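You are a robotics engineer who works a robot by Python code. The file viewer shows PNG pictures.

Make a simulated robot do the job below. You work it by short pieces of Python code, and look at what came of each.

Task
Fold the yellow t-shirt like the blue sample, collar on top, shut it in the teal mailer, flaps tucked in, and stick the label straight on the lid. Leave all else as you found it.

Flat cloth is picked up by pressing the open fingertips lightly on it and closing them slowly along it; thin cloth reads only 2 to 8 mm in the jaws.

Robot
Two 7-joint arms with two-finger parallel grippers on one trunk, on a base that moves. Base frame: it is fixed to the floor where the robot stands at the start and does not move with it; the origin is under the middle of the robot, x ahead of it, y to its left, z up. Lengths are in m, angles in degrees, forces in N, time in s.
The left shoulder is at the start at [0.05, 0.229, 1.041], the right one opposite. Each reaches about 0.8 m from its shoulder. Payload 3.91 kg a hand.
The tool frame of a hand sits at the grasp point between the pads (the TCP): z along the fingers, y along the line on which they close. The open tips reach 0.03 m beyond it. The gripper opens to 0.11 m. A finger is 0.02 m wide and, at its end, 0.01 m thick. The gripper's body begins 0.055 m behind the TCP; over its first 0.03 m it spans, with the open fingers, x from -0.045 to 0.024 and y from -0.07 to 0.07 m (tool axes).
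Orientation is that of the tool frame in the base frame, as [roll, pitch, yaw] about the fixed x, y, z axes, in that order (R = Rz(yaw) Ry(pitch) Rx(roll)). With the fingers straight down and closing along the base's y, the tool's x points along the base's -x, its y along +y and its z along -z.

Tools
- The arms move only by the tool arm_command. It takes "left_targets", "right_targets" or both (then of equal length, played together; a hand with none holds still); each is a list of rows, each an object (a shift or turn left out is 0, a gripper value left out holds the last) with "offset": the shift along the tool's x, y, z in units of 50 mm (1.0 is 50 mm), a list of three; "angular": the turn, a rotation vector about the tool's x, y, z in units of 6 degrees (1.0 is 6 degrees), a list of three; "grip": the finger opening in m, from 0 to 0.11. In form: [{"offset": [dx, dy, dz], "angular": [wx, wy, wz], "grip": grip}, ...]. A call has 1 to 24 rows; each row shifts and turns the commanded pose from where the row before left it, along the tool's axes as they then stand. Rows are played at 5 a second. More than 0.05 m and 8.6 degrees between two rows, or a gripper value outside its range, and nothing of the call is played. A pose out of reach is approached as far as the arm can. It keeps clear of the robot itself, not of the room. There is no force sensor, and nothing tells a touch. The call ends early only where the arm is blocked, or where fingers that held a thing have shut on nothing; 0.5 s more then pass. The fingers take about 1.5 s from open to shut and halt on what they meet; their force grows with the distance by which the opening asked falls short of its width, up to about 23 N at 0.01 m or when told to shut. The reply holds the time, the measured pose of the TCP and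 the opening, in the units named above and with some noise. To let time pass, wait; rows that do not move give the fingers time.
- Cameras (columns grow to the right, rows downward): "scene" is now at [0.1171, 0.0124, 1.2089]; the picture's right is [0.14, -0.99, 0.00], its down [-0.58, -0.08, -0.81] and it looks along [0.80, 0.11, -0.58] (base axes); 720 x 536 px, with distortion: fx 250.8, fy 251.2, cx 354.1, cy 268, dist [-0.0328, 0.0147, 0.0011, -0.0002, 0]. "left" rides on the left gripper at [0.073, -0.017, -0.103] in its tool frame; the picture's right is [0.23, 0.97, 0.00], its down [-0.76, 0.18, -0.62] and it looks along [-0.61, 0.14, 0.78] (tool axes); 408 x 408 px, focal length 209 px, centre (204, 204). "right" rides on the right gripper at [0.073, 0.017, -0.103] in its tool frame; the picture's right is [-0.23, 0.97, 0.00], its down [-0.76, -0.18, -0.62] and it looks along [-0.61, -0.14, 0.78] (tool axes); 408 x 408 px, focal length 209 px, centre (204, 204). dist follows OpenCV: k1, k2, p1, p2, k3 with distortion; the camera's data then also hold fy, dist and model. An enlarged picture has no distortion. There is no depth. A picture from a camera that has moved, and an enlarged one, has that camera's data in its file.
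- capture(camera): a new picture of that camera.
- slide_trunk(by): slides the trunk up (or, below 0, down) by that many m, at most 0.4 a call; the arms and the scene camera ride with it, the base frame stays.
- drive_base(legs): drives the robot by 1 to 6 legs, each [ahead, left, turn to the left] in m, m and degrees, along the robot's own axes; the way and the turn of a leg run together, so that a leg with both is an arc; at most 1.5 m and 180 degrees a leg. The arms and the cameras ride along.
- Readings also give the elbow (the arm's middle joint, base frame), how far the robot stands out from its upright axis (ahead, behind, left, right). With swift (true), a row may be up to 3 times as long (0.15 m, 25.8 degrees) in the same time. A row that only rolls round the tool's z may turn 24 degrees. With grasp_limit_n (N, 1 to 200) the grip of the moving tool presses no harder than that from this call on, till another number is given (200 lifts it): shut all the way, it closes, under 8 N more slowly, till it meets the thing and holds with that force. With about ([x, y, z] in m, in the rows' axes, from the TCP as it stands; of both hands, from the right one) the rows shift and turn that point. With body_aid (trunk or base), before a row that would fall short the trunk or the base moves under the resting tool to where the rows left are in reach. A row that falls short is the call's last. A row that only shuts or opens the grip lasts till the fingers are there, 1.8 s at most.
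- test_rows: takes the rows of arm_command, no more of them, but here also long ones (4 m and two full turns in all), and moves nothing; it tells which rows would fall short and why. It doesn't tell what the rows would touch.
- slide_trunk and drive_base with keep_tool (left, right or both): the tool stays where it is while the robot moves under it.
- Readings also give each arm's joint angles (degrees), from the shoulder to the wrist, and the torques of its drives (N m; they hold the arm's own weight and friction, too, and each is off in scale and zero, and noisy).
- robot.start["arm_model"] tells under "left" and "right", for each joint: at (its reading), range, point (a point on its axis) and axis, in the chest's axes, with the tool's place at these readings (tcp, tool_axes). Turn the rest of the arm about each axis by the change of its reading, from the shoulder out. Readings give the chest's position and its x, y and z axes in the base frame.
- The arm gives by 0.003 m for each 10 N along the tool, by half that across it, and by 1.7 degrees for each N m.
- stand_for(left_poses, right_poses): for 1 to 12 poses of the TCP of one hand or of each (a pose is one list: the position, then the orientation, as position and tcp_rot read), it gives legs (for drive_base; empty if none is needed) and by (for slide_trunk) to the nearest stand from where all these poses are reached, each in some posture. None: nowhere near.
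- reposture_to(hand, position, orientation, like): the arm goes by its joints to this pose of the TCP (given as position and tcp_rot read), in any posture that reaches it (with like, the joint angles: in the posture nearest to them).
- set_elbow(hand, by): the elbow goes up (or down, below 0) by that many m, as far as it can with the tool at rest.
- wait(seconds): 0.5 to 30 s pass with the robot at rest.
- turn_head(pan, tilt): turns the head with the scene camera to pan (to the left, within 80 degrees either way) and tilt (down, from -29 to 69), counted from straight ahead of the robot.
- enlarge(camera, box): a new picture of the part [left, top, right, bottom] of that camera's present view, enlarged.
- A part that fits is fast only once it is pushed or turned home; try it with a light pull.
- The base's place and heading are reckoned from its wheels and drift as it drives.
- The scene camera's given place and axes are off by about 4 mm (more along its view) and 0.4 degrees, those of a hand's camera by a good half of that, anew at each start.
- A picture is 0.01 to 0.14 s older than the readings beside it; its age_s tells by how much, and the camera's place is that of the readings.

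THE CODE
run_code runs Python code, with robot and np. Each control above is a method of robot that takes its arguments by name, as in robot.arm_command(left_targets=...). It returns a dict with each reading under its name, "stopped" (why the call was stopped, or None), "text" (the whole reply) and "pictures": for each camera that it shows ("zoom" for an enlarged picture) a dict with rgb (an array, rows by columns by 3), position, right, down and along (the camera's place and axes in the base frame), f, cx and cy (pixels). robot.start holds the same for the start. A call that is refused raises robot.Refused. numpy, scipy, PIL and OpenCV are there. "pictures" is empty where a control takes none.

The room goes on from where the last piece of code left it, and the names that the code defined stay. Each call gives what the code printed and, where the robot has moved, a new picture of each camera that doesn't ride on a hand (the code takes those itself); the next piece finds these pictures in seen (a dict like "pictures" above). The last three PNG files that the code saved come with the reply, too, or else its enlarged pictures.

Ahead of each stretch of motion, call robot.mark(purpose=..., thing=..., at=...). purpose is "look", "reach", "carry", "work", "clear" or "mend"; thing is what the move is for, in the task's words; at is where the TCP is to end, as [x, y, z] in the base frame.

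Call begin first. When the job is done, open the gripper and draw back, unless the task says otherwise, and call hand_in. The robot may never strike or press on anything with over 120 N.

Request:
begin()

```text
The code runs in /workdir/runs/start0.
t: 0.0
left_position: [0.3923, 0.138, 0.9778]
left_tcp_rot: [-179.6, 0.3, -179.9]
left_width: 0.11
left_joint angles: [109.4, 40.8, -88.7, 111.8, -71.2, 96.9, -107.5]
left_joint torques: [6.91, -1.73, 6.8, -2.56, -0.05, 0.16, 0.26]
left_elbow: [0.2839, 0.416, 1.123]
right_position: [0.3758, -0.1814, 1.0211]
right_tcp_rot: [180.0, -0.3, 179.9]
right_width: 0.11
right_joint angles: [123.2, 47.4, -96.8, 112.6, -62.2, 97.9, -114.1]
right_joint torques: [9.85, -2.2, 5.43, -2.68, 0.01, 0.08, -0.01]
right_elbow: [0.2391, -0.444, 1.161]
trunk travel left (down, up): [-0.261, 0.242]
robot x, y, heading: [-0.0027, -0.0041, -0.2]
stands out: [0.44, 0.3, 0.48, 0.5]
chest position: [-0.0, -0.0, 1.0405]
chest axes: [[1.0, 0.0, 0.0], [0.0, 1.0, 0.0], [0.0, 0.0, 1.0]]
head pan, tilt: [8.0, 35.7]
at 0 s; pictures: scene
```

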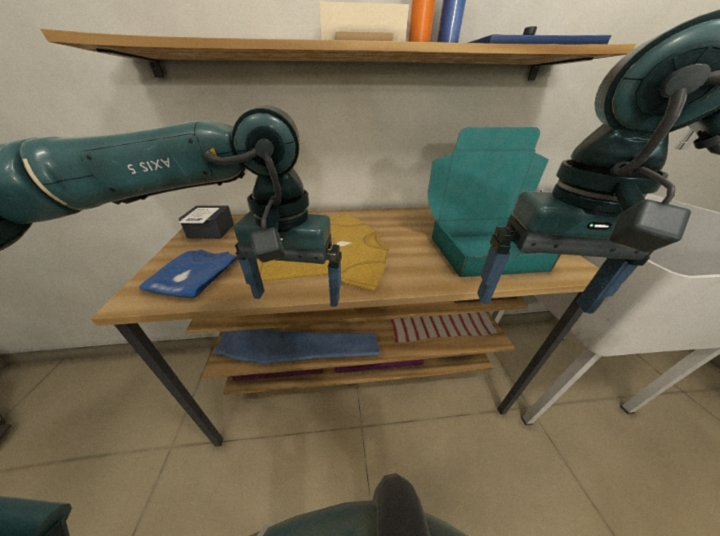

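```python
import numpy as np, cv2, os
from PIL import Image
print(robot.start.keys())
print(robot.start['arm_model'])
for k,v in robot.start['pictures'].items():
    print(k,{a:b for a,b in v.items() if a!='rgb'})
def save(p,name):
    Image.fromarray(p['rgb']).save(name)
l=robot.capture(camera='left'); r=robot.capture(camera='right')
print(l['text'])
im=np.hstack([l['pictures']['left']['rgb'],r['pictures']['right']['rgb']])
Image.fromarray(im).resize((1632,816),Image.LANCZOS).save('hands.png')
z=robot.enlarge(camera='scene',box=[120,170,320,330]); save(z['pictures']['zoom'],'z1.png')
print({a:b for a,b in z['pictures']['zoom'].items() if a!='rgb'}, z['pictures']['zoom']['rgb'].shape)
z=robot.enlarge(camera='scene',box=[390,110,610,310]); save(z['pictures']['zoom'],'z2.png')
```

```text
dict_keys(['stopped', 'text', 't', 'left_position', 'left_tcp_rot', 'left_width', 'left_joint angles', 'left_joint torques', 'left_elbow', 'right_position', 'right_tcp_rot', 'right_width', 'right_joint angles', 'right_joint torques', 'right_elbow', 'trunk travel left (down, up)', 'robot x, y, heading', 'stands out', 'chest position', 'chest axes', 'head pan, tilt', 'pictures', 'arm_model'])
{'left': {'at': [109.38, 40.75, -88.71, 111.83, -71.25, 96.89, -107.49], 'range': [[-66.0, 170.0], [-23.0, 147.0], [-147.0, 147.0], [2.0, 144.0], [-164.0, 164.0], [-115.0, 115.0], [-172.0, 172.0]], 'point': [[0.05, 0.1646, 0.0], [0.05, 0.229, 0.0], [0.1165, 0.2897, 0.0234], [0.2837, 0.4162, 0.0827], [0.3302, 0.3319, 0.1014], [0.3911, 0.139, 0.1273], [0.3914, 0.1386, 0.0723]], 'axis': [[0.0, -1.0, 0.0], [-0.3319, 0.0, 0.9433], [-0.7146, -0.6528, -0.2514], [0.3457, -0.0171, -0.9382], [-0.2988, 0.9458, -0.1273], [0.9534, 0.3017, 0.0031], [-0.0052, 0.0062, 1.0]], 'slides': [False, False, False, False, False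, False, False], 'tcp': [0.3921, 0.1378, -0.0627], 'tool_axes': [[-1.0, -0.0012, -0.0052], [-0.0012, 1.0, -0.0062], [0.0052, -0.0062, -1.0]]}, 'right': {'at': [123.21, 47.41, -96.84, 112.59, -62.18, 97.94, -114.12], 'range': [[-66.0, 170.0], [-23.0, 147.0], [-147.0, 147.0], [2.0, 144.0], [-164.0, 164.0], [-115.0, 115.0], [-172.0, 172.0]], 'point': [[0.05, -0.1646, 0.0], [0.05, -0.229, 0.0], [0.1027, -0.2975, 0.0345], [0.2391, -0.4438, 0.1209], [0.2938, -0.3655, 0.143], [0.377, -0.1813, 0.1706], [0.3766, -0.1813, 0.1156]], 'axis': [[0.0, -1.0, 0.0], [0.5476, 0.0, -0.8367], [0.5663, -0.7362, 0.3706], [-0.4703, 0.0807, 0.8788], [0.4074, 0.9032, 0.1351], [-0.9118, 0.4105, 0.0053], [-0.0061, -0.0006, -1.0]], 'slides': [False, False, False, False, False, False, False], 'tcp': [0.3758, -0.1814, -0.0194], 'tool_axes': [[-1.0, 0.0021, 0.0061], [0.0021, 1.0, -0.0006], [-0.0061, -0.0006, -1.0]]}}
scene {'position': array([0.1171, 0.0124, 1.2089]), 'right': array([ 0.1395, -0.9902,  0.    ]), 'down': array([-0.5783, -0.0815, -0.8117]), 'along': array([ 0.8038,  0.1132, -0.584 ]), 'f': 250.8, 'cx': 354.1, 'cy': 268.0, 'fy': 251.2, 'dist': array([-0.0328,  0.0147,  0.0011, -0.0002,  0.    ]), 'model': 'radial', 'age_s': 0.03}
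right {'position': array([ 0.3039, -0.1637,  1.1251]), 'right': array([ 2.300e-01,  9.732e-01, -5.000e-04]), 'down': array([ 0.7643, -0.1803,  0.6192]), 'along': array([ 0.6024, -0.1428, -0.7852]), 'f': 208.8, 'cx': 204.0, 'cy': 204.0, 'age_s': 0.036}
left {'position': array([0.3193, 0.1211, 1.0788]), 'right': array([-0.2276,  0.9738, -0.0063]), 'down': array([0.7577, 0.1811, 0.6269]), 'along': array([ 0.6115,  0.1379, -0.7791]), 'f': 208.8, 'cx': 204.0, 'cy': 204.0, 'age_s': 0.035}
taken
{'position': array([0.1171, 0.0124, 1.2089]), 'right': array([ 0.1395, -0.9902,  0.    ]), 'down': array([-0.5783, -0.0815, -0.8117]), 'along': array([ 0.8038,  0.1132, -0.584 ]), 'f': 832.3, 'cx': 812.3, 'cy': 331.8, 'age_s': 0.03} (540, 720, 3)
at 0 s; pictures: hands.png, z1.png, z2.png
```

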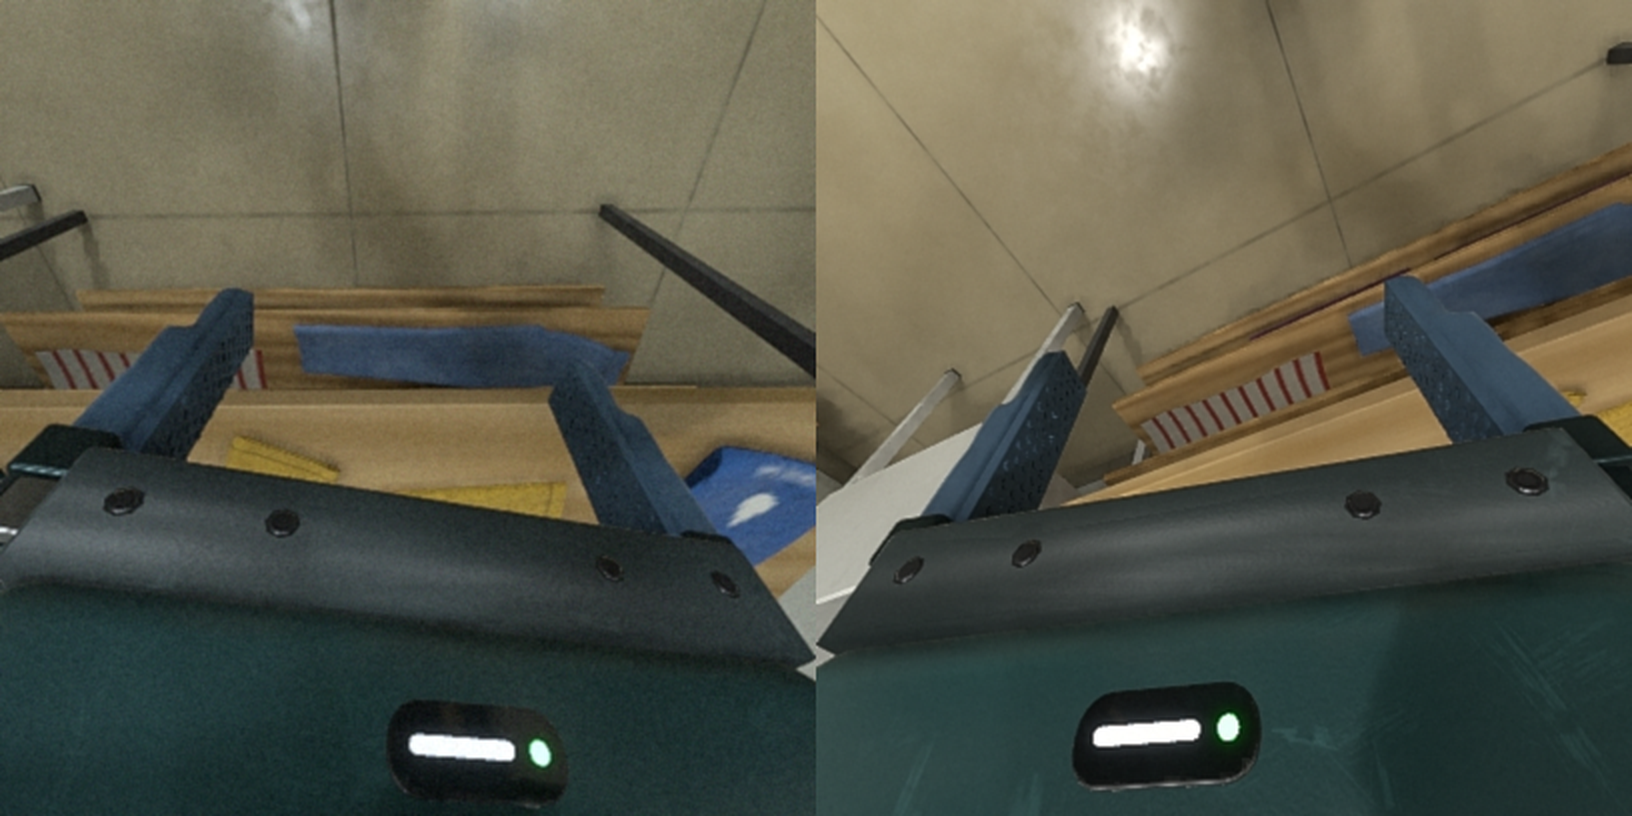

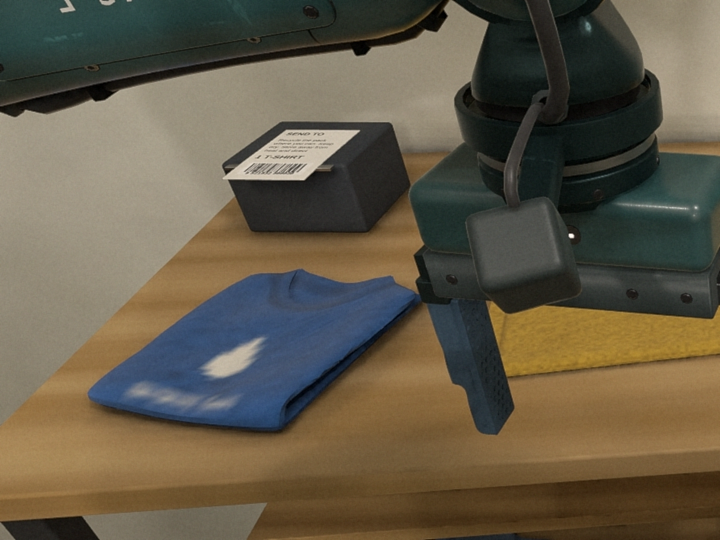

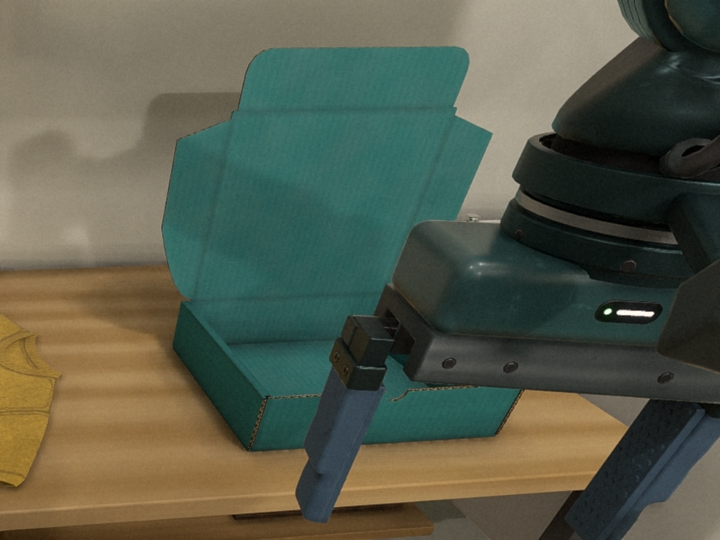

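```python
from scipy.spatial.transform import Rotation as Rot
def ray(p,u,v):
    fy=p.get('fy',p['f'])
    if 'dist' in p and p['dist'] is not None:
        K=np.array([[p['f'],0,p['cx']],[0,fy,p['cy']],[0,0,1.]])
        x,y=cv2.undistortPoints(np.array([[[u,v]]],float),K,np.array(p['dist'],float))[0,0]
    else:
        x=(u-p['cx'])/p['f']; y=(v-p['cy'])/fy
    d=x*np.array(p['right'])+y*np.array(p['down'])+np.array(p['along'])
    return np.array(p['position'],float), d/np.linalg.norm(d)
def onz(p,u,v,z):
    o,d=ray(p,u,v); return o+d*(z-o[2])/d[2]
def proj(p,P):
    P=np.atleast_2d(np.array(P,float))-p['position']
    c=np.stack([P@p['right'],P@p['down'],P@p['along']],1)
    x=c[:,0]/c[:,2]; y=c[:,1]/c[:,2]
    if 'dist' in p and p['dist'] is not None:
        k1,k2,p1,p2,k3=p['dist']; r2=x*x+y*y; g=1+k1*r2+k2*r2**2+k3*r2**3
        x,y=x*g+2*p1*x*y+p2*(r2+2*x*x), y*g+p1*(r2+2*y*y)+2*p2*x*y
    return np.stack([p['f']*x+p['cx'],p.get('fy',p['f'])*y+p['cy']],1)
def tri(*obs):
    A=np.zeros((3,3));b=np.zeros(3);rs=[]
    for p,u,v in obs:
        o,d=ray(p,u,v); M=np.eye(3)-np.outer(d,d); A+=M;b+=M@o; rs.append((o,M))
    X=np.linalg.solve(A,b)
    return X,[float(np.linalg.norm(M@(X-o))) for o,M in rs]
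np.set_printoptions(precision=4,suppress=True)
def zoom(cam,box,name=None):
    p=robot.enlarge(camera=cam,box=[int(b) for b in box])['pictures']['zoom']
    if name: save(p,name)
    return p
S0=robot.start['pictures']['scene']; L0=l['pictures']['left']; R0=r['pictures']['right']
za=zoom('scene',[240,190,400,310],'z1.png')
zb=zoom('left',[90,180,300,300],'z2.png')
zc=zoom('scene',[170,190,250,250],'z3.png')
print(zb['rgb'].shape)
```

```text
(408, 408, 3)
at 0 s; pictures: z1.png, z2.png, z3.png
```

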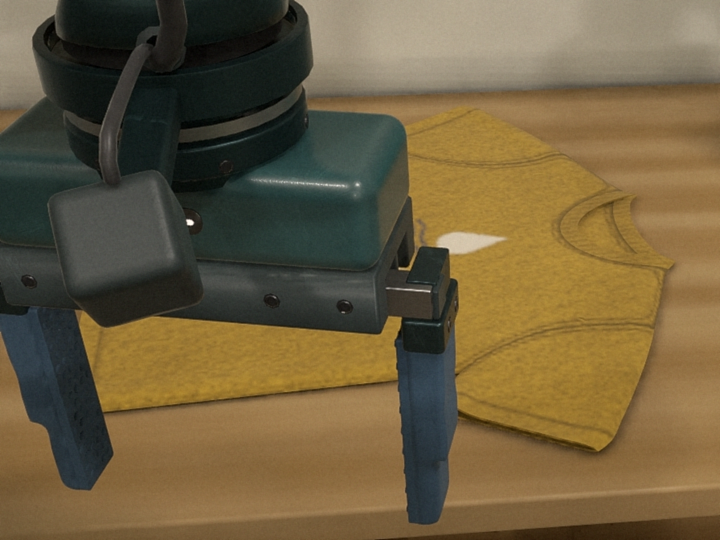

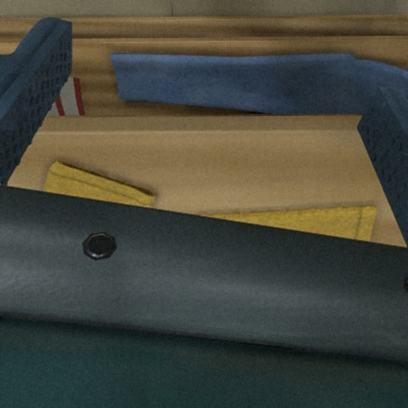

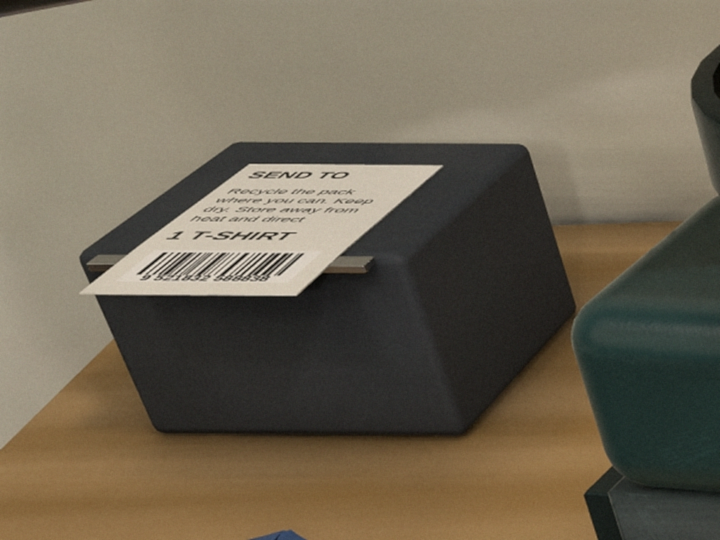

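```python
print(tri((za,601,452),(zb,57,161)))
print(tri((za,459,415),(zb,156,196)))
zt=tri((za,601,452),(zb,57,161))[0][2]
for n,(u,v) in dict(tableNL=(92,319),tableFL=(195,216),tableNR=(583,288),farM=(400,208),sampNL=(140,289),sampNR=(194,297),sampFR=(236,256),sampFL=(188,251),boxNL=(461,276),boxNR=(552,270),boxFL=(433,240),lab1=(187,238),lab2=(221,238),lab3=(233,224)).items():
    print(n,onz(S0,u,v,zt))
for n,(u,v) in dict(slN=(601,452),slN2=(459,415),colN=(672,264),colF=(636,195),slF=(474,108),side=(105,411)).items():
    print(n,onz(za,u,v,zt))
print('hem',onz(zb,376,206,zt))
print('legs',onz(S0,218,445,0),onz(S0,502,413,0), onz(S0,527,423,0))
print('shelf lower', [onz(S0,u,v,z) for (u,v,z) in [(224,394,0.2),(204,375,0.4),(186,332,0.6)]])
```

```text
(array([0.6013, 0.0296, 0.7978]), [0.004529090926970395, 0.004529090926970363])
(array([0.6792, 0.1262, 0.7513]), [0.004611460671733074, 0.004611460671733135])
tableNL [0.4111 0.6419 0.7978]
tableFL [0.948  0.7741 0.7978]
tableNR [ 0.6791 -0.5029  0.7978]
farM [ 1.1393 -0.0395  0.7978]
sampNL [0.5168 0.6207 0.7978]
sampNR [0.5089 0.4625 0.7978]
sampFR [0.6949 0.455  0.7978]
sampFL [0.7012 0.6215 0.7978]
boxNL [ 0.6869 -0.1992  0.7978]
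boxNR [ 0.7521 -0.4621  0.7978]
boxFL [ 0.878  -0.1464  0.7978]
lab1 [0.7776 0.6822 0.7978]
lab2 [0.793  0.5649 0.7978]
lab3 [0.8995 0.5813 0.7978]
slN [0.5945 0.0305 0.7978]
slN2 [0.6158 0.115  0.7978]
colN [ 0.8033 -0.0036  0.7978]
colF [0.9035 0.0269 0.7978]
slF [1.0503 0.1802 0.7978]
side [0.5905 0.3209 0.7978]
hem [0.5956 0.3479 0.7978]
legs [0.4429 0.636  0.    ] [ 0.7438 -0.5896  0.    ] [ 0.714  -0.6871  0.    ]
shelf lower [array([0.5603, 0.612 , 0.2   ]), array([0.5245, 0.5999, 0.4   ]), array([0.5474, 0.5992, 0.6   ])]
at 0 s; pictures: none, as the robot has not moved
```

```python
z1=zoom('scene',[0,300,560,536],'z1.png')
z2=zoom('scene',[125,235,255,315],'z2.png')
z3=zoom('scene',[425,205,565,295],'z3.png')
for z in (0.1,0.2,0.3,0.5,0.9):
    print(z,onz(S0,397,474,z),onz(S0,70,505,z),onz(S0,265,533,z),onz(S0,480,533,z))
o,d=ray(S0,127,324)
for z in (0.70,0.72,0.74,0.76,0.78): print(z,onz(S0,127,324,z),onz(S0,92,319,z))
print(tri((S0,218,445),(L0,302,104)), tri((S0,502,413),(R0,149,154)),tri((S0,502,413),(L0,42,108)))
print(tri((S0,378,354),(L0,148,163),(R0,266,158)))
print(tri((S0,224,394),(L0,301,143)),tri((S0,204,375),(L0,324,154)))
```

```text
0.1 [ 0.4232 -0.0991  0.1   ] [0.201  0.9647 0.1   ] [0.2199 0.3048 0.1   ] [ 0.313  -0.3533  0.1   ]
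0.2 [ 0.3956 -0.089   0.2   ] [0.1934 0.8789 0.2   ] [0.2107 0.2784 0.2   ] [ 0.2953 -0.3203  0.2   ]
0.3 [ 0.368 -0.079  0.3  ] [0.1858 0.793  0.3   ] [0.2014 0.2521 0.3   ] [ 0.2777 -0.2873  0.3   ]
0.5 [ 0.3128 -0.0589  0.5   ] [0.1707 0.6212 0.5   ] [0.1828 0.1993 0.5   ] [ 0.2423 -0.2214  0.5   ]
0.9 [ 0.2024 -0.0186  0.9   ] [0.1405 0.2777 0.9   ] [0.1457 0.0939 0.9   ] [ 0.1717 -0.0895  0.9   ]
0.7 [0.4785 0.68   0.7   ] [0.481  0.7916 0.7   ]
0.72 [0.4643 0.6538 0.72  ] [0.4667 0.761  0.72  ]
0.74 [0.4501 0.6276 0.74  ] [0.4524 0.7304 0.74  ]
0.76 [0.4359 0.6013 0.76  ] [0.4381 0.6997 0.76  ]
0.78 [0.4217 0.5751 0.78  ] [0.4238 0.6691 0.78  ]
(array([ 0.4733,  0.685 , -0.1081]), [0.006250370097106462, 0.0062503700971064564]) (array([ 0.7309, -0.5822,  0.0205]), [0.003655357562791459, 0.0036553575627915357]) (array([ 0.7869, -0.6292, -0.0683]), [0.007758585931124627, 0.0077585859311245595])
(array([ 0.7343, -0.0034,  0.3497]), [0.006466164094638416, 0.008495135878784555, 0.007597329598759444])
(array([0.6138, 0.6811, 0.0784]), [0.002732797193122803, 0.0027327971931228713]) (array([0.56  , 0.6492, 0.329 ]), [0.0018629105481084503, 0.0018629105481087664])
at 0 s; pictures: z1.png, z2.png, z3.png
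```

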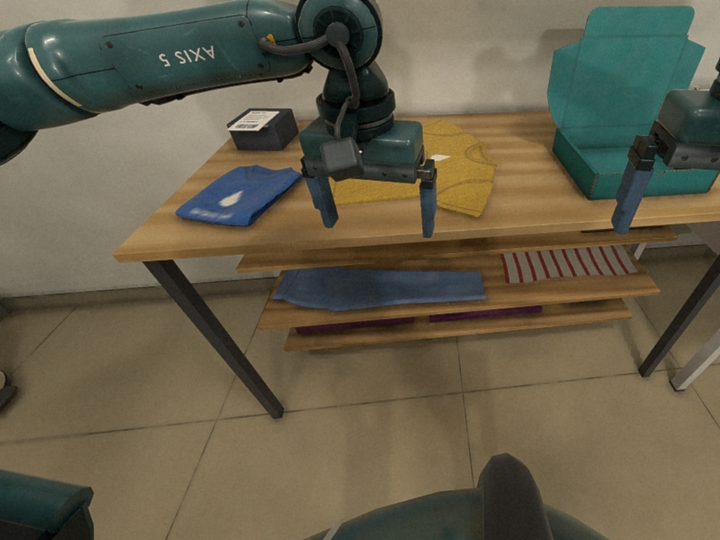

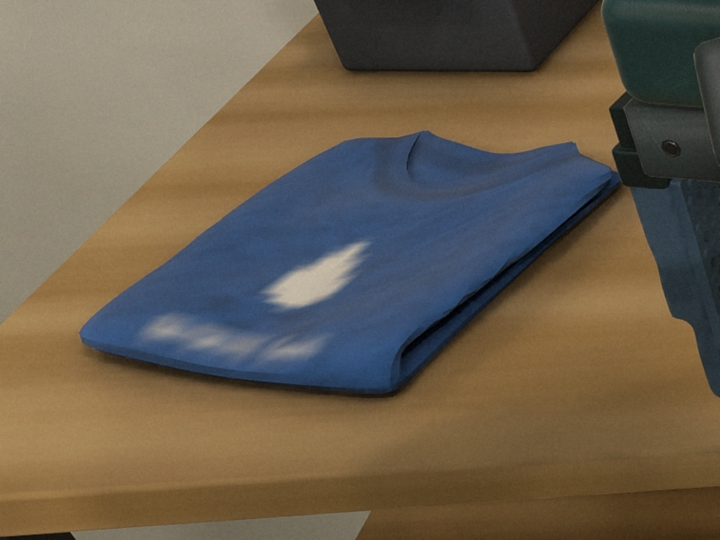

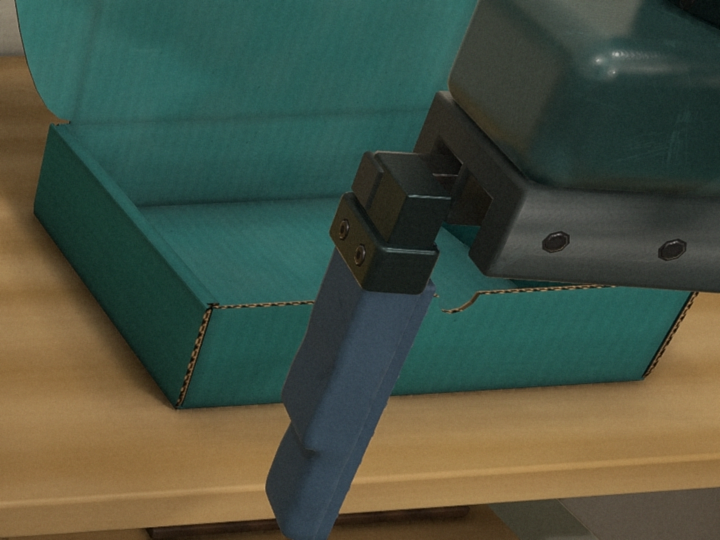

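```python
from scipy.interpolate import PchipInterpolator, CubicHermiteSpline
from scipy.spatial.transform import Slerp
ST=dict(robot.start)
def upd(r):
    for k,v in r.items():
        if k not in('pictures',): ST[k]=v
    return r
def rpy2R(a): return Rot.from_euler('xyz',a,degrees=True).as_matrix()
def R2rpy(R): return Rot.from_matrix(R).as_euler('xyz',degrees=True)
def pose(h): return np.array(ST[h+'_position'],float), rpy2R(ST[h+'_tcp_rot'])
CMD={'left':None,'right':None}   # last commanded pose
def herm(ts,ys,t,ease=(True,True)):
    ts=np.array(ts,float); ys=np.array(ys,float)
    d=PchipInterpolator(ts,ys,axis=0).derivative()(ts)
    if len(ts)==2: d=d*0.5
    else:
        if ease[0]: d[0]=0.5*(ys[1]-ys[0])/(ts[1]-ts[0])
        if ease[1]: d[-1]=0.5*(ys[-1]-ys[-2])/(ts[-1]-ts[-2])
    return CubicHermiteSpline(ts,ys,d,axis=0)(t)
def sample(h,keys,n=None,start=None):
    p0,R0=start if start is not None else pose(h)
    ts=[0];ps=[p0];Rs=[R0];gs={}
    for k in keys:
        t,p,R=k[:3]
        ts.append(t); ps.append(ps[-1] if p is None else np.array(p,float)); Rs.append(Rs[-1] if R is None else R)
        if len(k)>3 and k[3] is not None: gs[len(ts)-2]=k[3]
    N=int(ts[-1]); tt=np.arange(1,N+1)
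    P=herm(ts,ps,tt)
    ang=[0]
    for a,b in zip(Rs[:-1],Rs[1:]): ang.append(ang[-1]+Rot.from_matrix(a.T@b).magnitude()+1e-7)
    A=np.clip(herm(ts,ang,tt),0,ang[-1])
    RR=Slerp(ang,Rot.from_matrix(np.array(Rs)))(A).as_matrix()
    G=[None]*N
    for i,g in gs.items(): G[int(ts[i])]=g     # grip ordered at the start of that segment
    out=list(zip(P,RR,G))
    while n and len(out)<n: out.append((out[-1][0],out[-1][1],None))
    return out
def torows(h,samples,start=None):
    p,R=start if start is not None else pose(h); rows=[]
    for q,Q,g in samples:
        row={'offset':[float(x) for x in R.T@(q-p)/0.05],'angular':[float(x) for x in np.degrees(Rot.from_matrix(R.T@Q).as_rotvec())/6]}
        if g is not None: row['grip']=float(g)
        rows.append(row); p,R=q,Q
    return rows
def show(r=None):
    print('t',ST['t'],'stopped',ST.get('stopped'))
    for h in('left','right'):
        print(' ',h,np.array(ST[h+'_position']),ST[h+'_tcp_rot'],'w',ST[h+'_width'],'q',ST[h+'_joint angles'],'el',ST[h+'_elbow'])
    print('  base',ST['robot x, y, heading'],'chest',ST['chest position'],'out',ST['stands out'])
def build(left=None,right=None):
    n=int(max([k[-1][0] for k in(left,right) if k]))
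    a={};S={}
    for h,k in(('left',left),('right',right)):
        if k:
            S[h]=sample(h,k,n); a[h+'_targets']=torows(h,S[h])
            mo=max(np.linalg.norm(r['offset']) for r in a[h+'_targets']); ma=max(np.linalg.norm(r['angular']) for r in a[h+'_targets'])
            if mo>1 or ma>1.43: print('TOO FAST',h,mo,ma)
    return a,S
def test(left=None,right=None):
    a,S=build(left,right); r=robot.test_rows(**a); print(r['text']); return r
def go(left=None,right=None,quiet=False,**kw):
    a,S=build(left,right); r=upd(robot.arm_command(**a,**kw))
    for h in S:
        CMD[h]=S[h][-1][:2]; p,R=pose(h)
        print(h,'err mm',np.round((p-CMD[h][0])*1000,1),'deg',round(np.degrees(Rot.from_matrix(R.T@CMD[h][1]).magnitude()),1),'w',ST[h+'_width'])
    if r['stopped']: print('STOPPED',r['stopped'])
    if not quiet: show()
    return r
RD=np.array([[-1,0,0],[0,1,0],[0,0,-1.]])
robot.mark(purpose='look',thing='yellow t-shirt',at=[0.33,0.36,1.0])
r=go(left=[(7,[0.33,0.36,1.0],RD)],right=[(7,[0.33,-0.36,1.0],RD)])
print(r['text']); print(r['pictures'].keys())
S1=robot.capture(camera='scene')['pictures']['scene']
zA=zoom('scene',[230,190,410,310],'z1.png')
zB=zoom('scene',[410,110,590,290],'z2.png')
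zC=zoom('scene',[120,190,280,310],'z3.png')
```

```text
left err mm [-0.4  0.   0.2] deg 0.2 w 0.11
right err mm [-0.1 -0.1 -0.2] deg 0.4 w 0.11
t 1.9 stopped None
  left [0.3296 0.36   1.0002] [-179.9, 0.2, -180.0] w 0.11 q [113.3, 80.7, -84.6, 119.3, -71.8, 112.3, -137.6] el [0.1131, 0.532, 1.07]
  right [ 0.3299 -0.3601  0.9998] [179.9, -0.4, 179.9] w 0.11 q [124.9, 80.4, -97.4, 118.9, -70.8, 110.8, -138.1] el [0.1101, -0.531, 1.0788]
  base [-0.0027, -0.0041, -0.2] chest [0.0001, -0.0, 1.0402] out [0.38, 0.3, 0.6, 0.59]
t: 1.9
left_position: [0.3296, 0.36, 1.0002]
left_tcp_rot: [-179.9, 0.2, -180.0]
left_width: 0.11
left_joint angles: [113.3, 80.7, -84.6, 119.3, -71.8, 112.3, -137.6]
left_joint torques: [2.96, -6.19, 5.89, -2.22, -0.15, 0.25, 0.27]
left_elbow: [0.1131, 0.532, 1.07]
right_position: [0.3299, -0.3601, 0.9998]
right_tcp_rot: [179.9, -0.4, 179.9]
right_width: 0.11
right_joint angles: [124.9, 80.4, -97.4, 118.9, -70.8, 110.8, -138.1]
right_joint torques: [7.04, -5.99, 5.36, -1.36, 0.01, 0.14, 0.04]
right_elbow: [0.1101, -0.531, 1.0788]
left joints allow a turn about the tool's z of: [30.0, -310.0]
right joints allow a turn about the tool's z of: [310.0, -30.0]
trunk travel left (down, up): [-0.261, 0.242]
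robot x, y, heading: [-0.0027, -0.0041, -0.2]
stands out: [0.38, 0.3, 0.6, 0.59]
chest position: [0.0001, -0.0, 1.0402]
chest axes: [[1.0, 0.0, -0.0001], [0.0, 1.0, 0.0], [0.0001, 0.0, 1.0]]
head pan, tilt: [8.0, 35.7]
dict_keys([])
at 2 s; pictures: scene, z1.png, z2.png, z3.png
```

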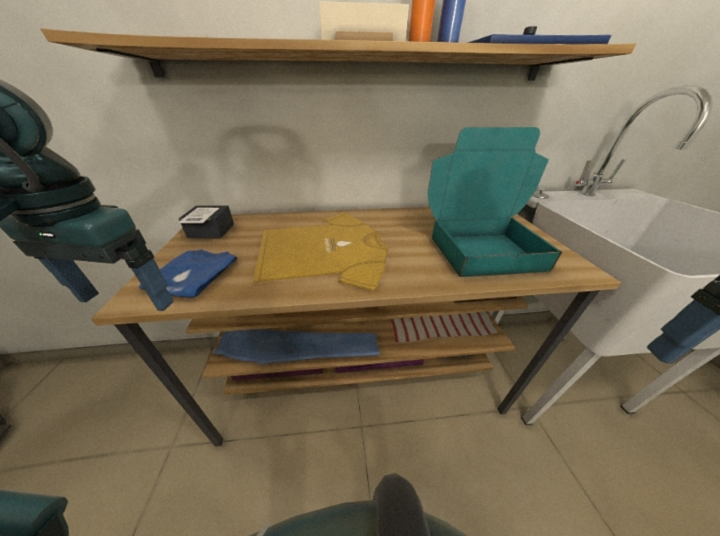

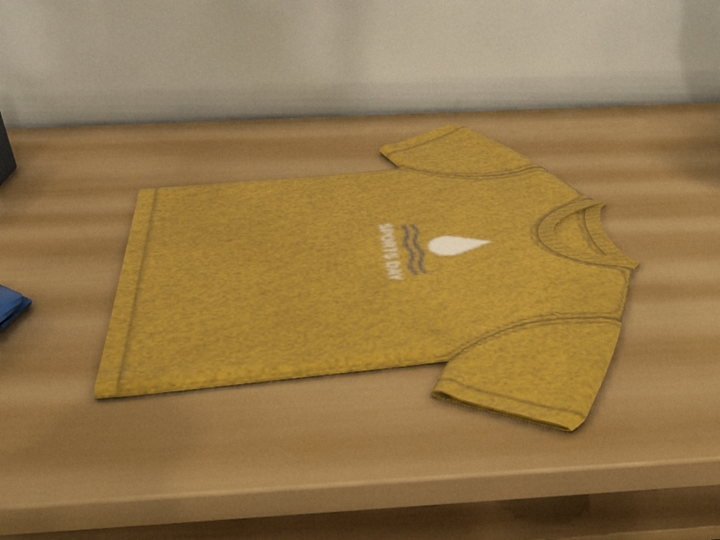

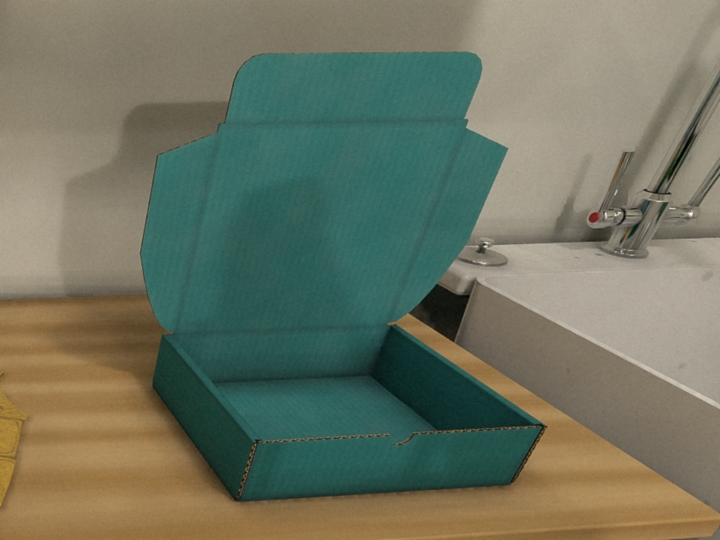

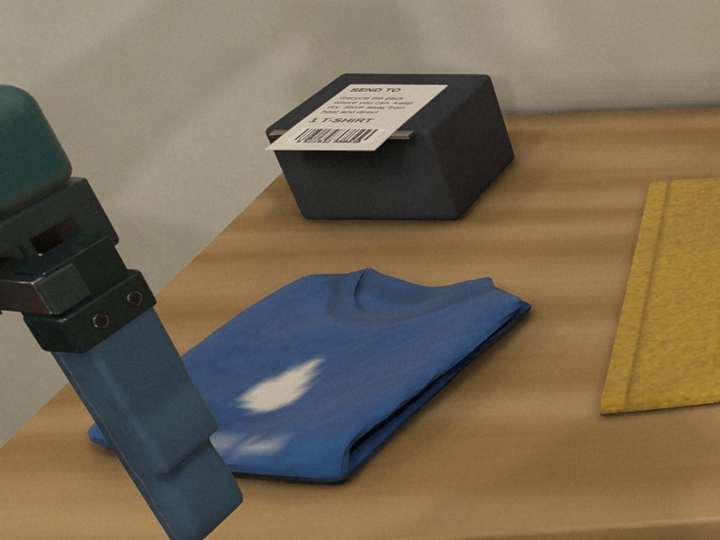

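```python
robot.mark(purpose='look',thing='yellow t-shirt',at=[0.33,0.36,1.14])
upd(robot.slide_trunk(by=0.14)); show()
S2=robot.capture(camera='scene')['pictures']['scene']; print(S2['position'])
zA2=zoom('scene',[230,225,410,345],'z1.png')
zB2=zoom('scene',[405,140,585,320],'z2.png')
```

```text
t 4.1 stopped None
  left [0.3298 0.3596 1.1393] [180.0, 0.1, -179.9] w 0.11 q [114.0, 80.7, -85.6, 119.4, -71.9, 112.1, -137.5] el [0.1128, 0.5318, 1.2101]
  right [ 0.3303 -0.3599  1.1397] [179.9, 0.0, 179.9] w 0.11 q [125.7, 80.5, -98.4, 119.2, -71.0, 110.2, -138.2] el [0.1089, -0.5318, 1.219]
  base [-0.0027, -0.0041, -0.2] chest [0.0001, 0.0002, 1.1807] out [0.38, 0.3, 0.59, 0.59]
[0.1172 0.0124 1.3489]
at 4 s; pictures: scene, z1.png, z2.png
```

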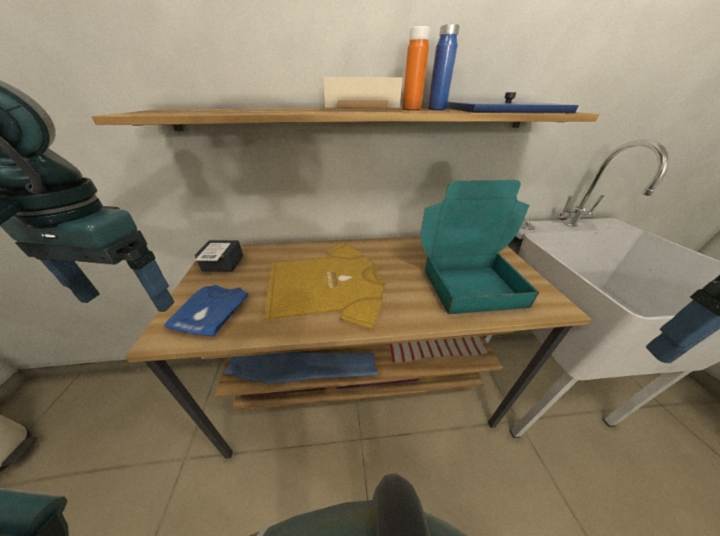

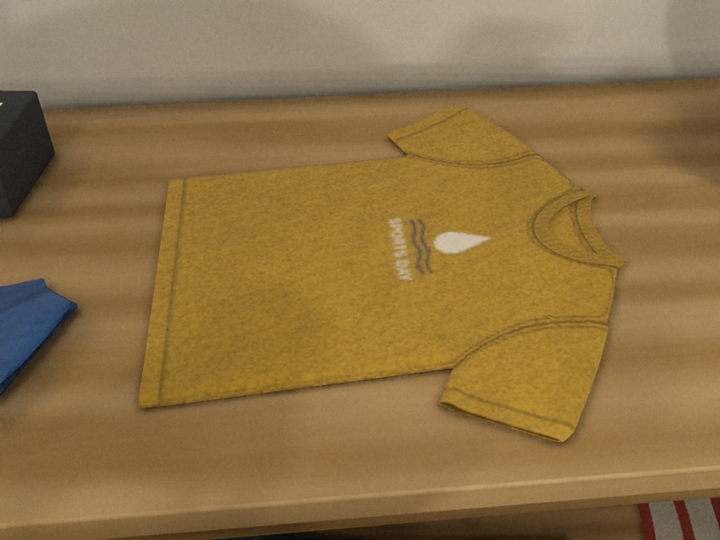

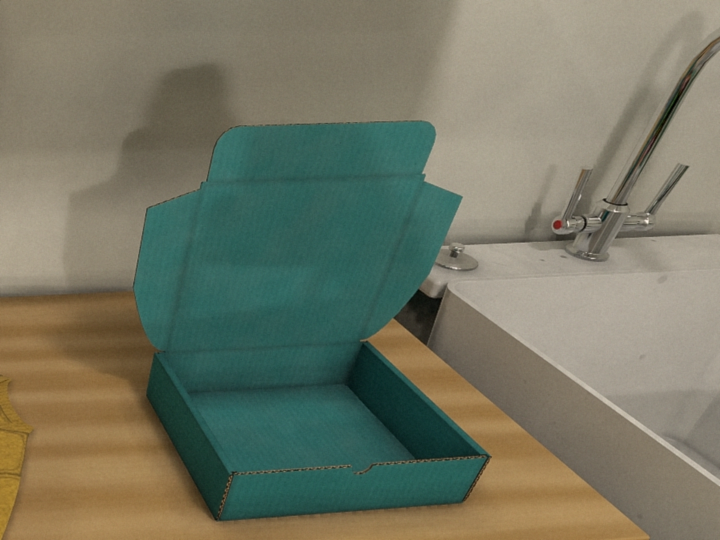

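```python
for n,a,b in [('hemN',(95,398),(139,406)),('hemF',(139,189),(169,180)),('tip',(491,241),(491,238)),('colN',(640,265),(627,263)),('slN',(572,431),(562,442)),('slNb',(432,394),(439,402)),('slF',(460,126),(464,108)),('slFb',(379,149),(387,135))]:
    print(n,tri((zA,*a),(zA2,*b)))
for n,a,b in [('botNL',(239,500),(219,520)),('botNR',(512,484),(464,501)),('topNL',(255,442),(232,473)),('topNR',(546,425),(490,456)),('botFL',(153,385),(147,395)),('topFL',(163,335),(154,353)),('topFR',(394,324),(366,341)),('lidL',(218,124),(201,182)),('lidR',(468,120),(425,175)),('wingL',(157,154),(146,208)),('wingR',(508,148),(462,196))]:
    print(n,tri((zB,*a),(zB2,*b)))
print('tNL',tri((S1,92,319),(S2,127,357)),'tNR',tri((S1,620,284),(S2,590,320)))
print('shelfL',tri((S1,42,30),(S2,92,116)),'shelfR',tri((S1,635,44),(S2,598,114)))
```

```text
hemN (array([0.5841, 0.3448, 0.7976]), [0.00014612823264619753, 0.00014612823264638196])
hemF (array([0.8558, 0.4351, 0.8065]), [0.00011255660211383593, 0.00011255660211394964])
tip (array([0.8099, 0.1151, 0.8058]), [0.0002820143985738807, 0.00028201439857385066])
colN (array([ 0.7979, -0.0057,  0.8005]), [0.00011825917606708719, 0.00011825917606708378])
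slN (array([0.5897, 0.0322, 0.802 ]), [0.0004982644061063406, 0.0004982644061063542])
slNb (array([0.6177, 0.1261, 0.7987]), [8.674415228018787e-05, 8.674415228014294e-05])
slF (array([1.0303, 0.1774, 0.8063]), [0.0006035598372404831, 0.0006035598372404282])
slFb (array([0.9628, 0.2448, 0.808 ]), [0.0007144578665211377, 0.0007144578665212742])
botNL (array([ 0.678 , -0.1956,  0.8019]), [1.1751810246982096e-05, 1.1751810246860443e-05])
botNR (array([ 0.749 , -0.4585,  0.7951]), [0.0003059696361630493, 0.0003059696361628865])
topNL (array([ 0.6849, -0.1964,  0.8598]), [7.784245538351673e-05, 7.784245538365094e-05])
topNR (array([ 0.7379, -0.4502,  0.8665]), [0.00025598296706509, 0.000255982967065089])
botFL (array([ 0.882 , -0.1418,  0.8039]), [7.250611386567951e-05, 7.250611386575366e-05])
topFL (array([ 0.8857, -0.1414,  0.8635]), [0.0008487971998569374, 0.0008487971998569442])
topFR (array([ 0.9467, -0.3991,  0.8652]), [2.95667702381098e-05, 2.9566770238341872e-05])
lidL (array([ 0.8897, -0.1534,  1.0732]), [1.4777600859881945e-05, 1.4777600859743656e-05])
lidR (array([ 0.945 , -0.3913,  1.0728]), [0.0002359912051704613, 0.00023599120517040306])
wingL (array([ 0.87  , -0.1002,  1.0499]), [0.0003561716829133147, 0.00035617168291328724])
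wingR (array([ 0.9612, -0.4449,  1.0463]), [0.00048043439429823676, 0.00048043439429810953])
tNL (array([0.4084, 0.6344, 0.8022]), [0.0007174689574604475, 0.0007174689574603952]) tNR (array([ 0.7191, -0.6174,  0.792 ]), [0.0007546366158952522, 0.0007546366158951579])
shelfL (array([0.7079, 0.7221, 1.3004]), [0.00018117191692586108, 0.00018117191692592548]) shelfR (array([ 1.0115, -0.5487,  1.2971]), [0.0004473330638518361, 0.0004473330638517382])
at 4 s; pictures: none, as the robot has not moved
```

```python
TH=np.radians(13.5); ZT=0.798
RT=Rot.from_euler('z',TH).as_matrix()
def W(u,v,z): return RT@np.array([u,v,z],float)
def T(p): return RT.T@np.array(p,float)
def ortho(p,u0,u1,v0,v1,z=None,res=0.001,name=None,grid=0.05):
    z=ZT if z is None else z
    us=np.arange(u1,u0,-res); vs=np.arange(v1,v0,-res)
    UU,VV=np.meshgrid(us,vs,indexing='ij')
    P=np.stack([UU.ravel(),VV.ravel(),np.full(UU.size,z)],1)@RT.T
    px=proj(p,P).astype(np.float32).reshape(UU.shape+(2,))
    im=cv2.remap(np.ascontiguousarray(p['rgb']),px[...,0],px[...,1],cv2.INTER_CUBIC)
    raw=im.copy()
    if grid:
        ov=im.copy()
        for u in np.arange(np.ceil(u0/grid)*grid,u1,grid):
            y=int(round((u1-u)/res)); cv2.line(ov,(0,y),(im.shape[1],y),(255,255,255),1)
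        for v in np.arange(np.ceil(v0/grid)*grid,v1,grid):
            x=int(round((v1-v)/res)); cv2.line(ov,(x,0),(x,im.shape[0]),(255,255,255),1)
        im=cv2.addWeighted(ov,0.3,im,0.7,0)
        for u in np.arange(np.ceil(u0/grid)*grid,u1,grid):
            cv2.putText(im,'%.2f'%u,(2,int(round((u1-u)/res))-2),0,0.45,(255,255,255),1)
        for v in np.arange(np.ceil(v0/grid)*grid,v1,grid):
            cv2.putText(im,'%.2f'%v,(int(round((v1-v)/res))+2,12),0,0.45,(255,255,255),1)
    if name: Image.fromarray(im).save(name)
    return raw
def legto(u,v,hd=13.5):
    x,y,h=ST['robot x, y, heading']; d=W(u,v,0)[:2]-np.array([x,y]); c,s=np.cos(np.radians(h)),np.sin(np.radians(h))
    return np.array([c*d[0]+s*d[1],-s*d[0]+c*d[1]]),hd-h
d,dh=legto(0.29,0.01); print(d,dh)
# a leg with a turn is an arc: chord = rot(dh/2)*leg*sinc
a=np.radians(dh); Rm=np.array([[np.cos(a/2),np.sin(a/2)],[-np.sin(a/2),np.cos(a/2)]]); leg=Rm@d/np.sinc(a/2/np.pi); print(leg)
robot.mark(purpose='reach',thing='yellow t-shirt',at=list(W(0.62,0.37,1.14)))
upd(robot.drive_base(legs=[[float(leg[0]),float(leg[1]),float(dh)]])); show()
upd(robot.turn_head(pan=0,tilt=50))
print(T(list(ST['robot x, y, heading'][:2])+[0]))
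S3=robot.capture(camera='scene')['pictures']['scene']; print(S3['position'])
ortho(S3,0.5,1.15,-0.75,0.6,name='o.png')
```

```text
[0.2821 0.0825] 13.7
[0.2906 0.0484]
t 6.4 stopped None
  left [0.5223 0.511  1.1397] [-180.0, 0.1, -166.2] w 0.11 q [114.0, 80.6, -85.5, 119.3, -71.9, 112.1, -137.5] el [0.2711, 0.6259, 1.2111]
  right [ 0.6932 -0.1878  1.1399] [179.9, 0.0, -166.3] w 0.11 q [125.7, 80.6, -98.3, 119.2, -71.0, 110.3, -138.2] el [0.5189, -0.4068, 1.2189]
  base [0.2858, 0.0884, 13.6] chest [0.2874, 0.0832, 1.1804] out [0.38, 0.3, 0.59, 0.59]
[0.299  0.0192 0.    ]
[0.3915 0.1089 1.328 ]
at 8 s; pictures: scene, o.png
```

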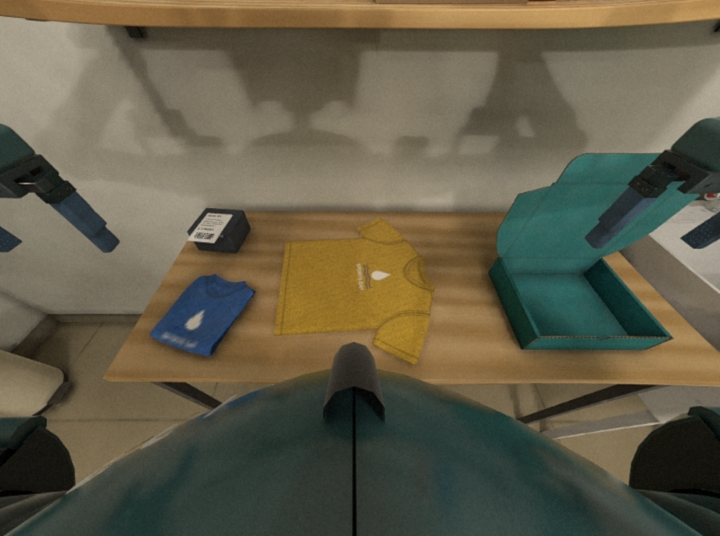

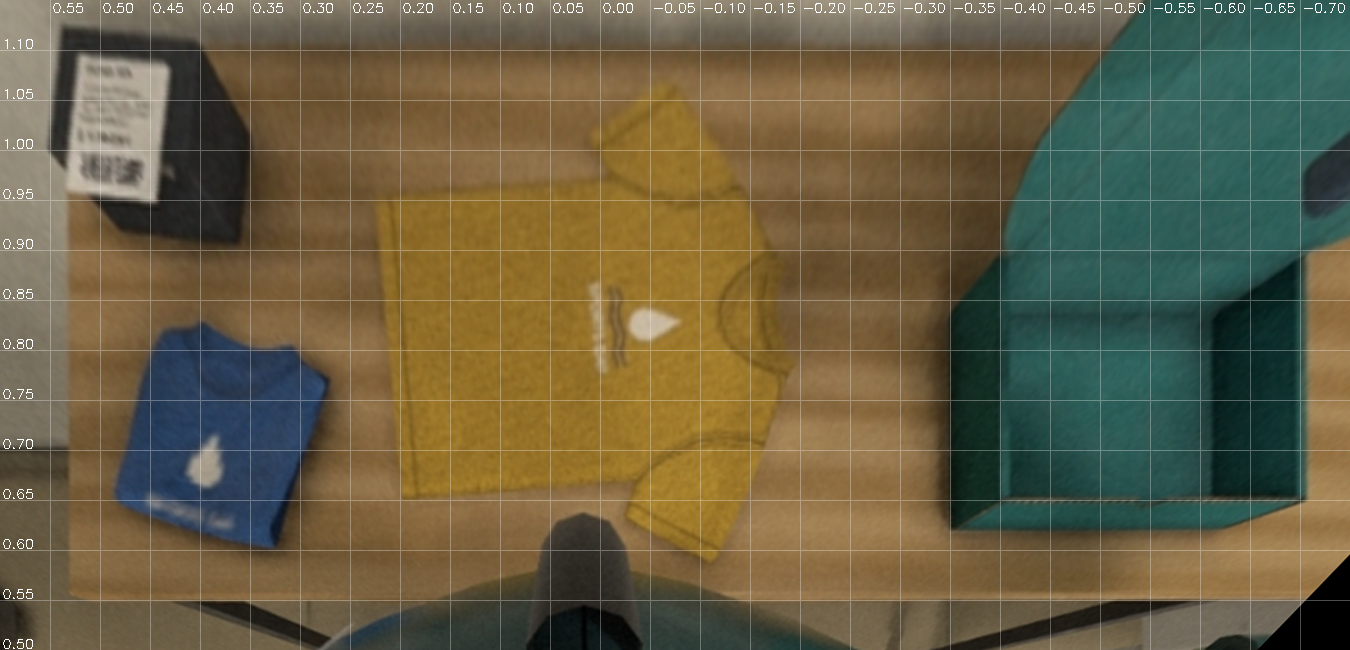

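```python
def cap(cam='scene'): return robot.capture(camera=cam)['pictures'][cam]
def zoomreg(pts,cam='scene',name=None,pad=4,p=None):
    p=p or cap(cam); px=proj(p,pts); h,w=p['rgb'].shape[:2]
    b=[max(0,px[:,0].min()-pad),max(0,px[:,1].min()-pad),min(w,px[:,0].max()+pad),min(h,px[:,1].max()+pad)]
    return zoom(cam,b,name)
def top(u0,u1,v0,v1,z=None,res=0.0006,name='o.png',grid=0.05,zname=None,cam='scene'):
    z=ZT+0.003 if z is None else z
    zz=zoomreg([W(u,v,z) for u in(u0,u1) for v in(v0,v1)],cam=cam,name=zname)
    ortho(zz,u0,u1,v0,v1,z,res,name,grid); return zz
zs=top(0.57,1.09,-0.23,0.27,res=0.0005,name='o1.png')
zp=top(0.57,0.87,0.23,0.53,z=ZT+0.015,res=0.0004,name='o2.png',zname='z1.png')
```

```text
at 8 s; pictures: o1.png, z1.png, o2.png
```

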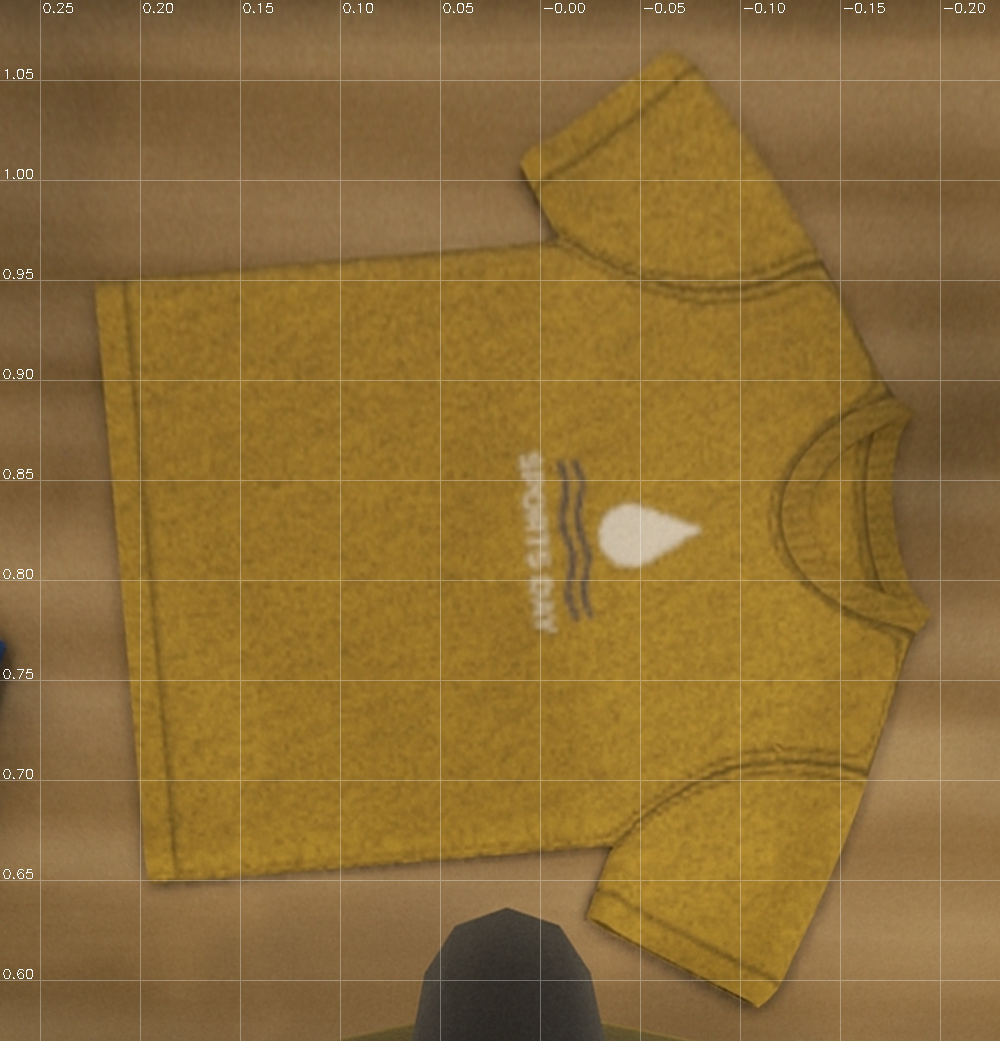

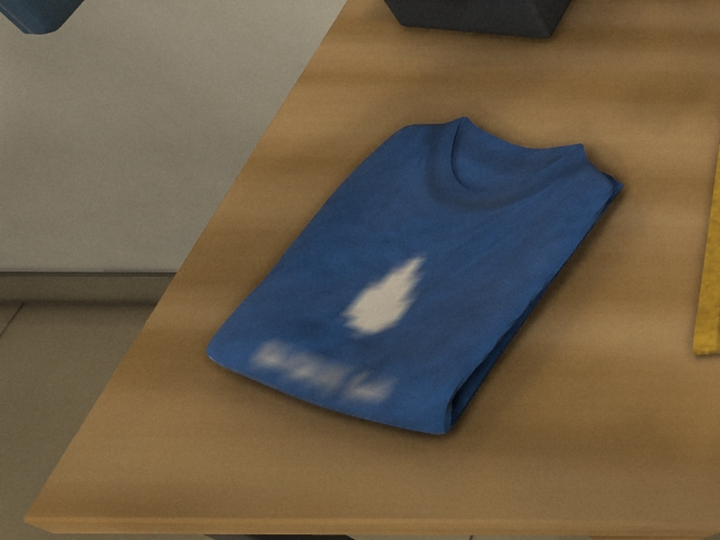

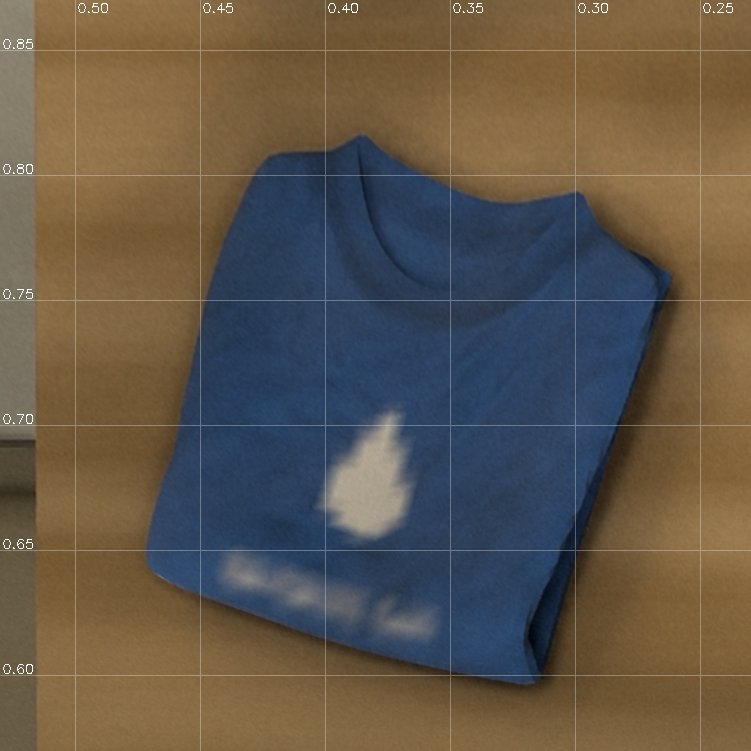

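```python
def unit(v): v=np.array(v,float); return v/np.linalg.norm(v)
def Rt(z,y):
    z=unit(z); y=np.array(y,float); y=unit(y-z*(y@z)); return RT@np.stack([np.cross(y,z),y,z],1)
def tip2tcp(pT,R,d=0.03): return RT@np.array(pT,float)-R[:,2]*d
def tips(h):
    p,R=pose(h); return T(p+R[:,2]*0.03)
def K(t,pT,R,g=None): return (t,tip2tcp(pT,R),R,g)
def hands(name='hands.png',s=2):
    a=cap('left'); b=cap('right')
    Image.fromarray(np.hstack([a['rgb'],b['rgb']])).resize((816*s,408*s),Image.LANCZOS).save(name); return a,b
O=np.array([0.799,0.2095,0]); ea=unit([0.035,-0.400,0]); es=np.array([-ea[1],ea[0],0]); print(ea,es)
def SH(a,s,z): return O+a*ea+s*es+np.array([0,0,z])
RL=Rt([0,0,-1],-es); RR=Rt([0,0,-1],es)
gL=SH(0.019,-0.083,ZT); gR=SH(0.357,-0.083,ZT); print(gL,gR)
up=lambda h: np.array([0,0,h])
kl=[K(14,gL+up(0.04),RL,0.04)]; kr=[K(14,gR+up(0.04),RR,0.04)]
test(kl,kr)
robot.mark(purpose='reach',thing='yellow t-shirt',at=list(kl[-1][1]))
go(kl,kr)
HL1,HR1=hands()
print(ST['left_joint torques'],ST['right_joint torques'])
```

```text
[ 0.0872 -0.9962  0.    ] [0.9962 0.0872 0.    ]
[0.718  0.1833 0.798 ] [ 0.7474 -0.1534  0.798 ]
every row is in reach
left err mm [-0.1 -0.7 -0. ] deg 0.3 w 0.0398
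right err mm [0.  0.1 0.3] deg 0.3 w 0.0399
t 10.8 stopped None
  left [0.6552 0.3452 0.868 ] [179.8, 0.2, -71.3] w 0.0398 q [82.1, 42.3, -103.3, 106.9, -101.3, 74.3, -18.1] el [0.468, 0.5631, 1.1438]
  right [0.7626 0.0254 0.8683] [179.9, 0.2, 108.7] w 0.0399 q [90.5, 38.2, -113.5, 100.6, -94.4, 67.2, -31.5] el [0.681, -0.2379, 1.176]
  base [0.2863, 0.0885, 13.6] chest [0.2875, 0.0832, 1.1819] out [0.51, 0.3, 0.49, 0.47]
[7.16, -0.34, 7.34, 0.52, -0.02, 0.25, 0.26] [12.94, 0.32, 6.05, 0.43, -0.08, -0.03, -0.06]
at 11 s; pictures: scene, hands.png
```

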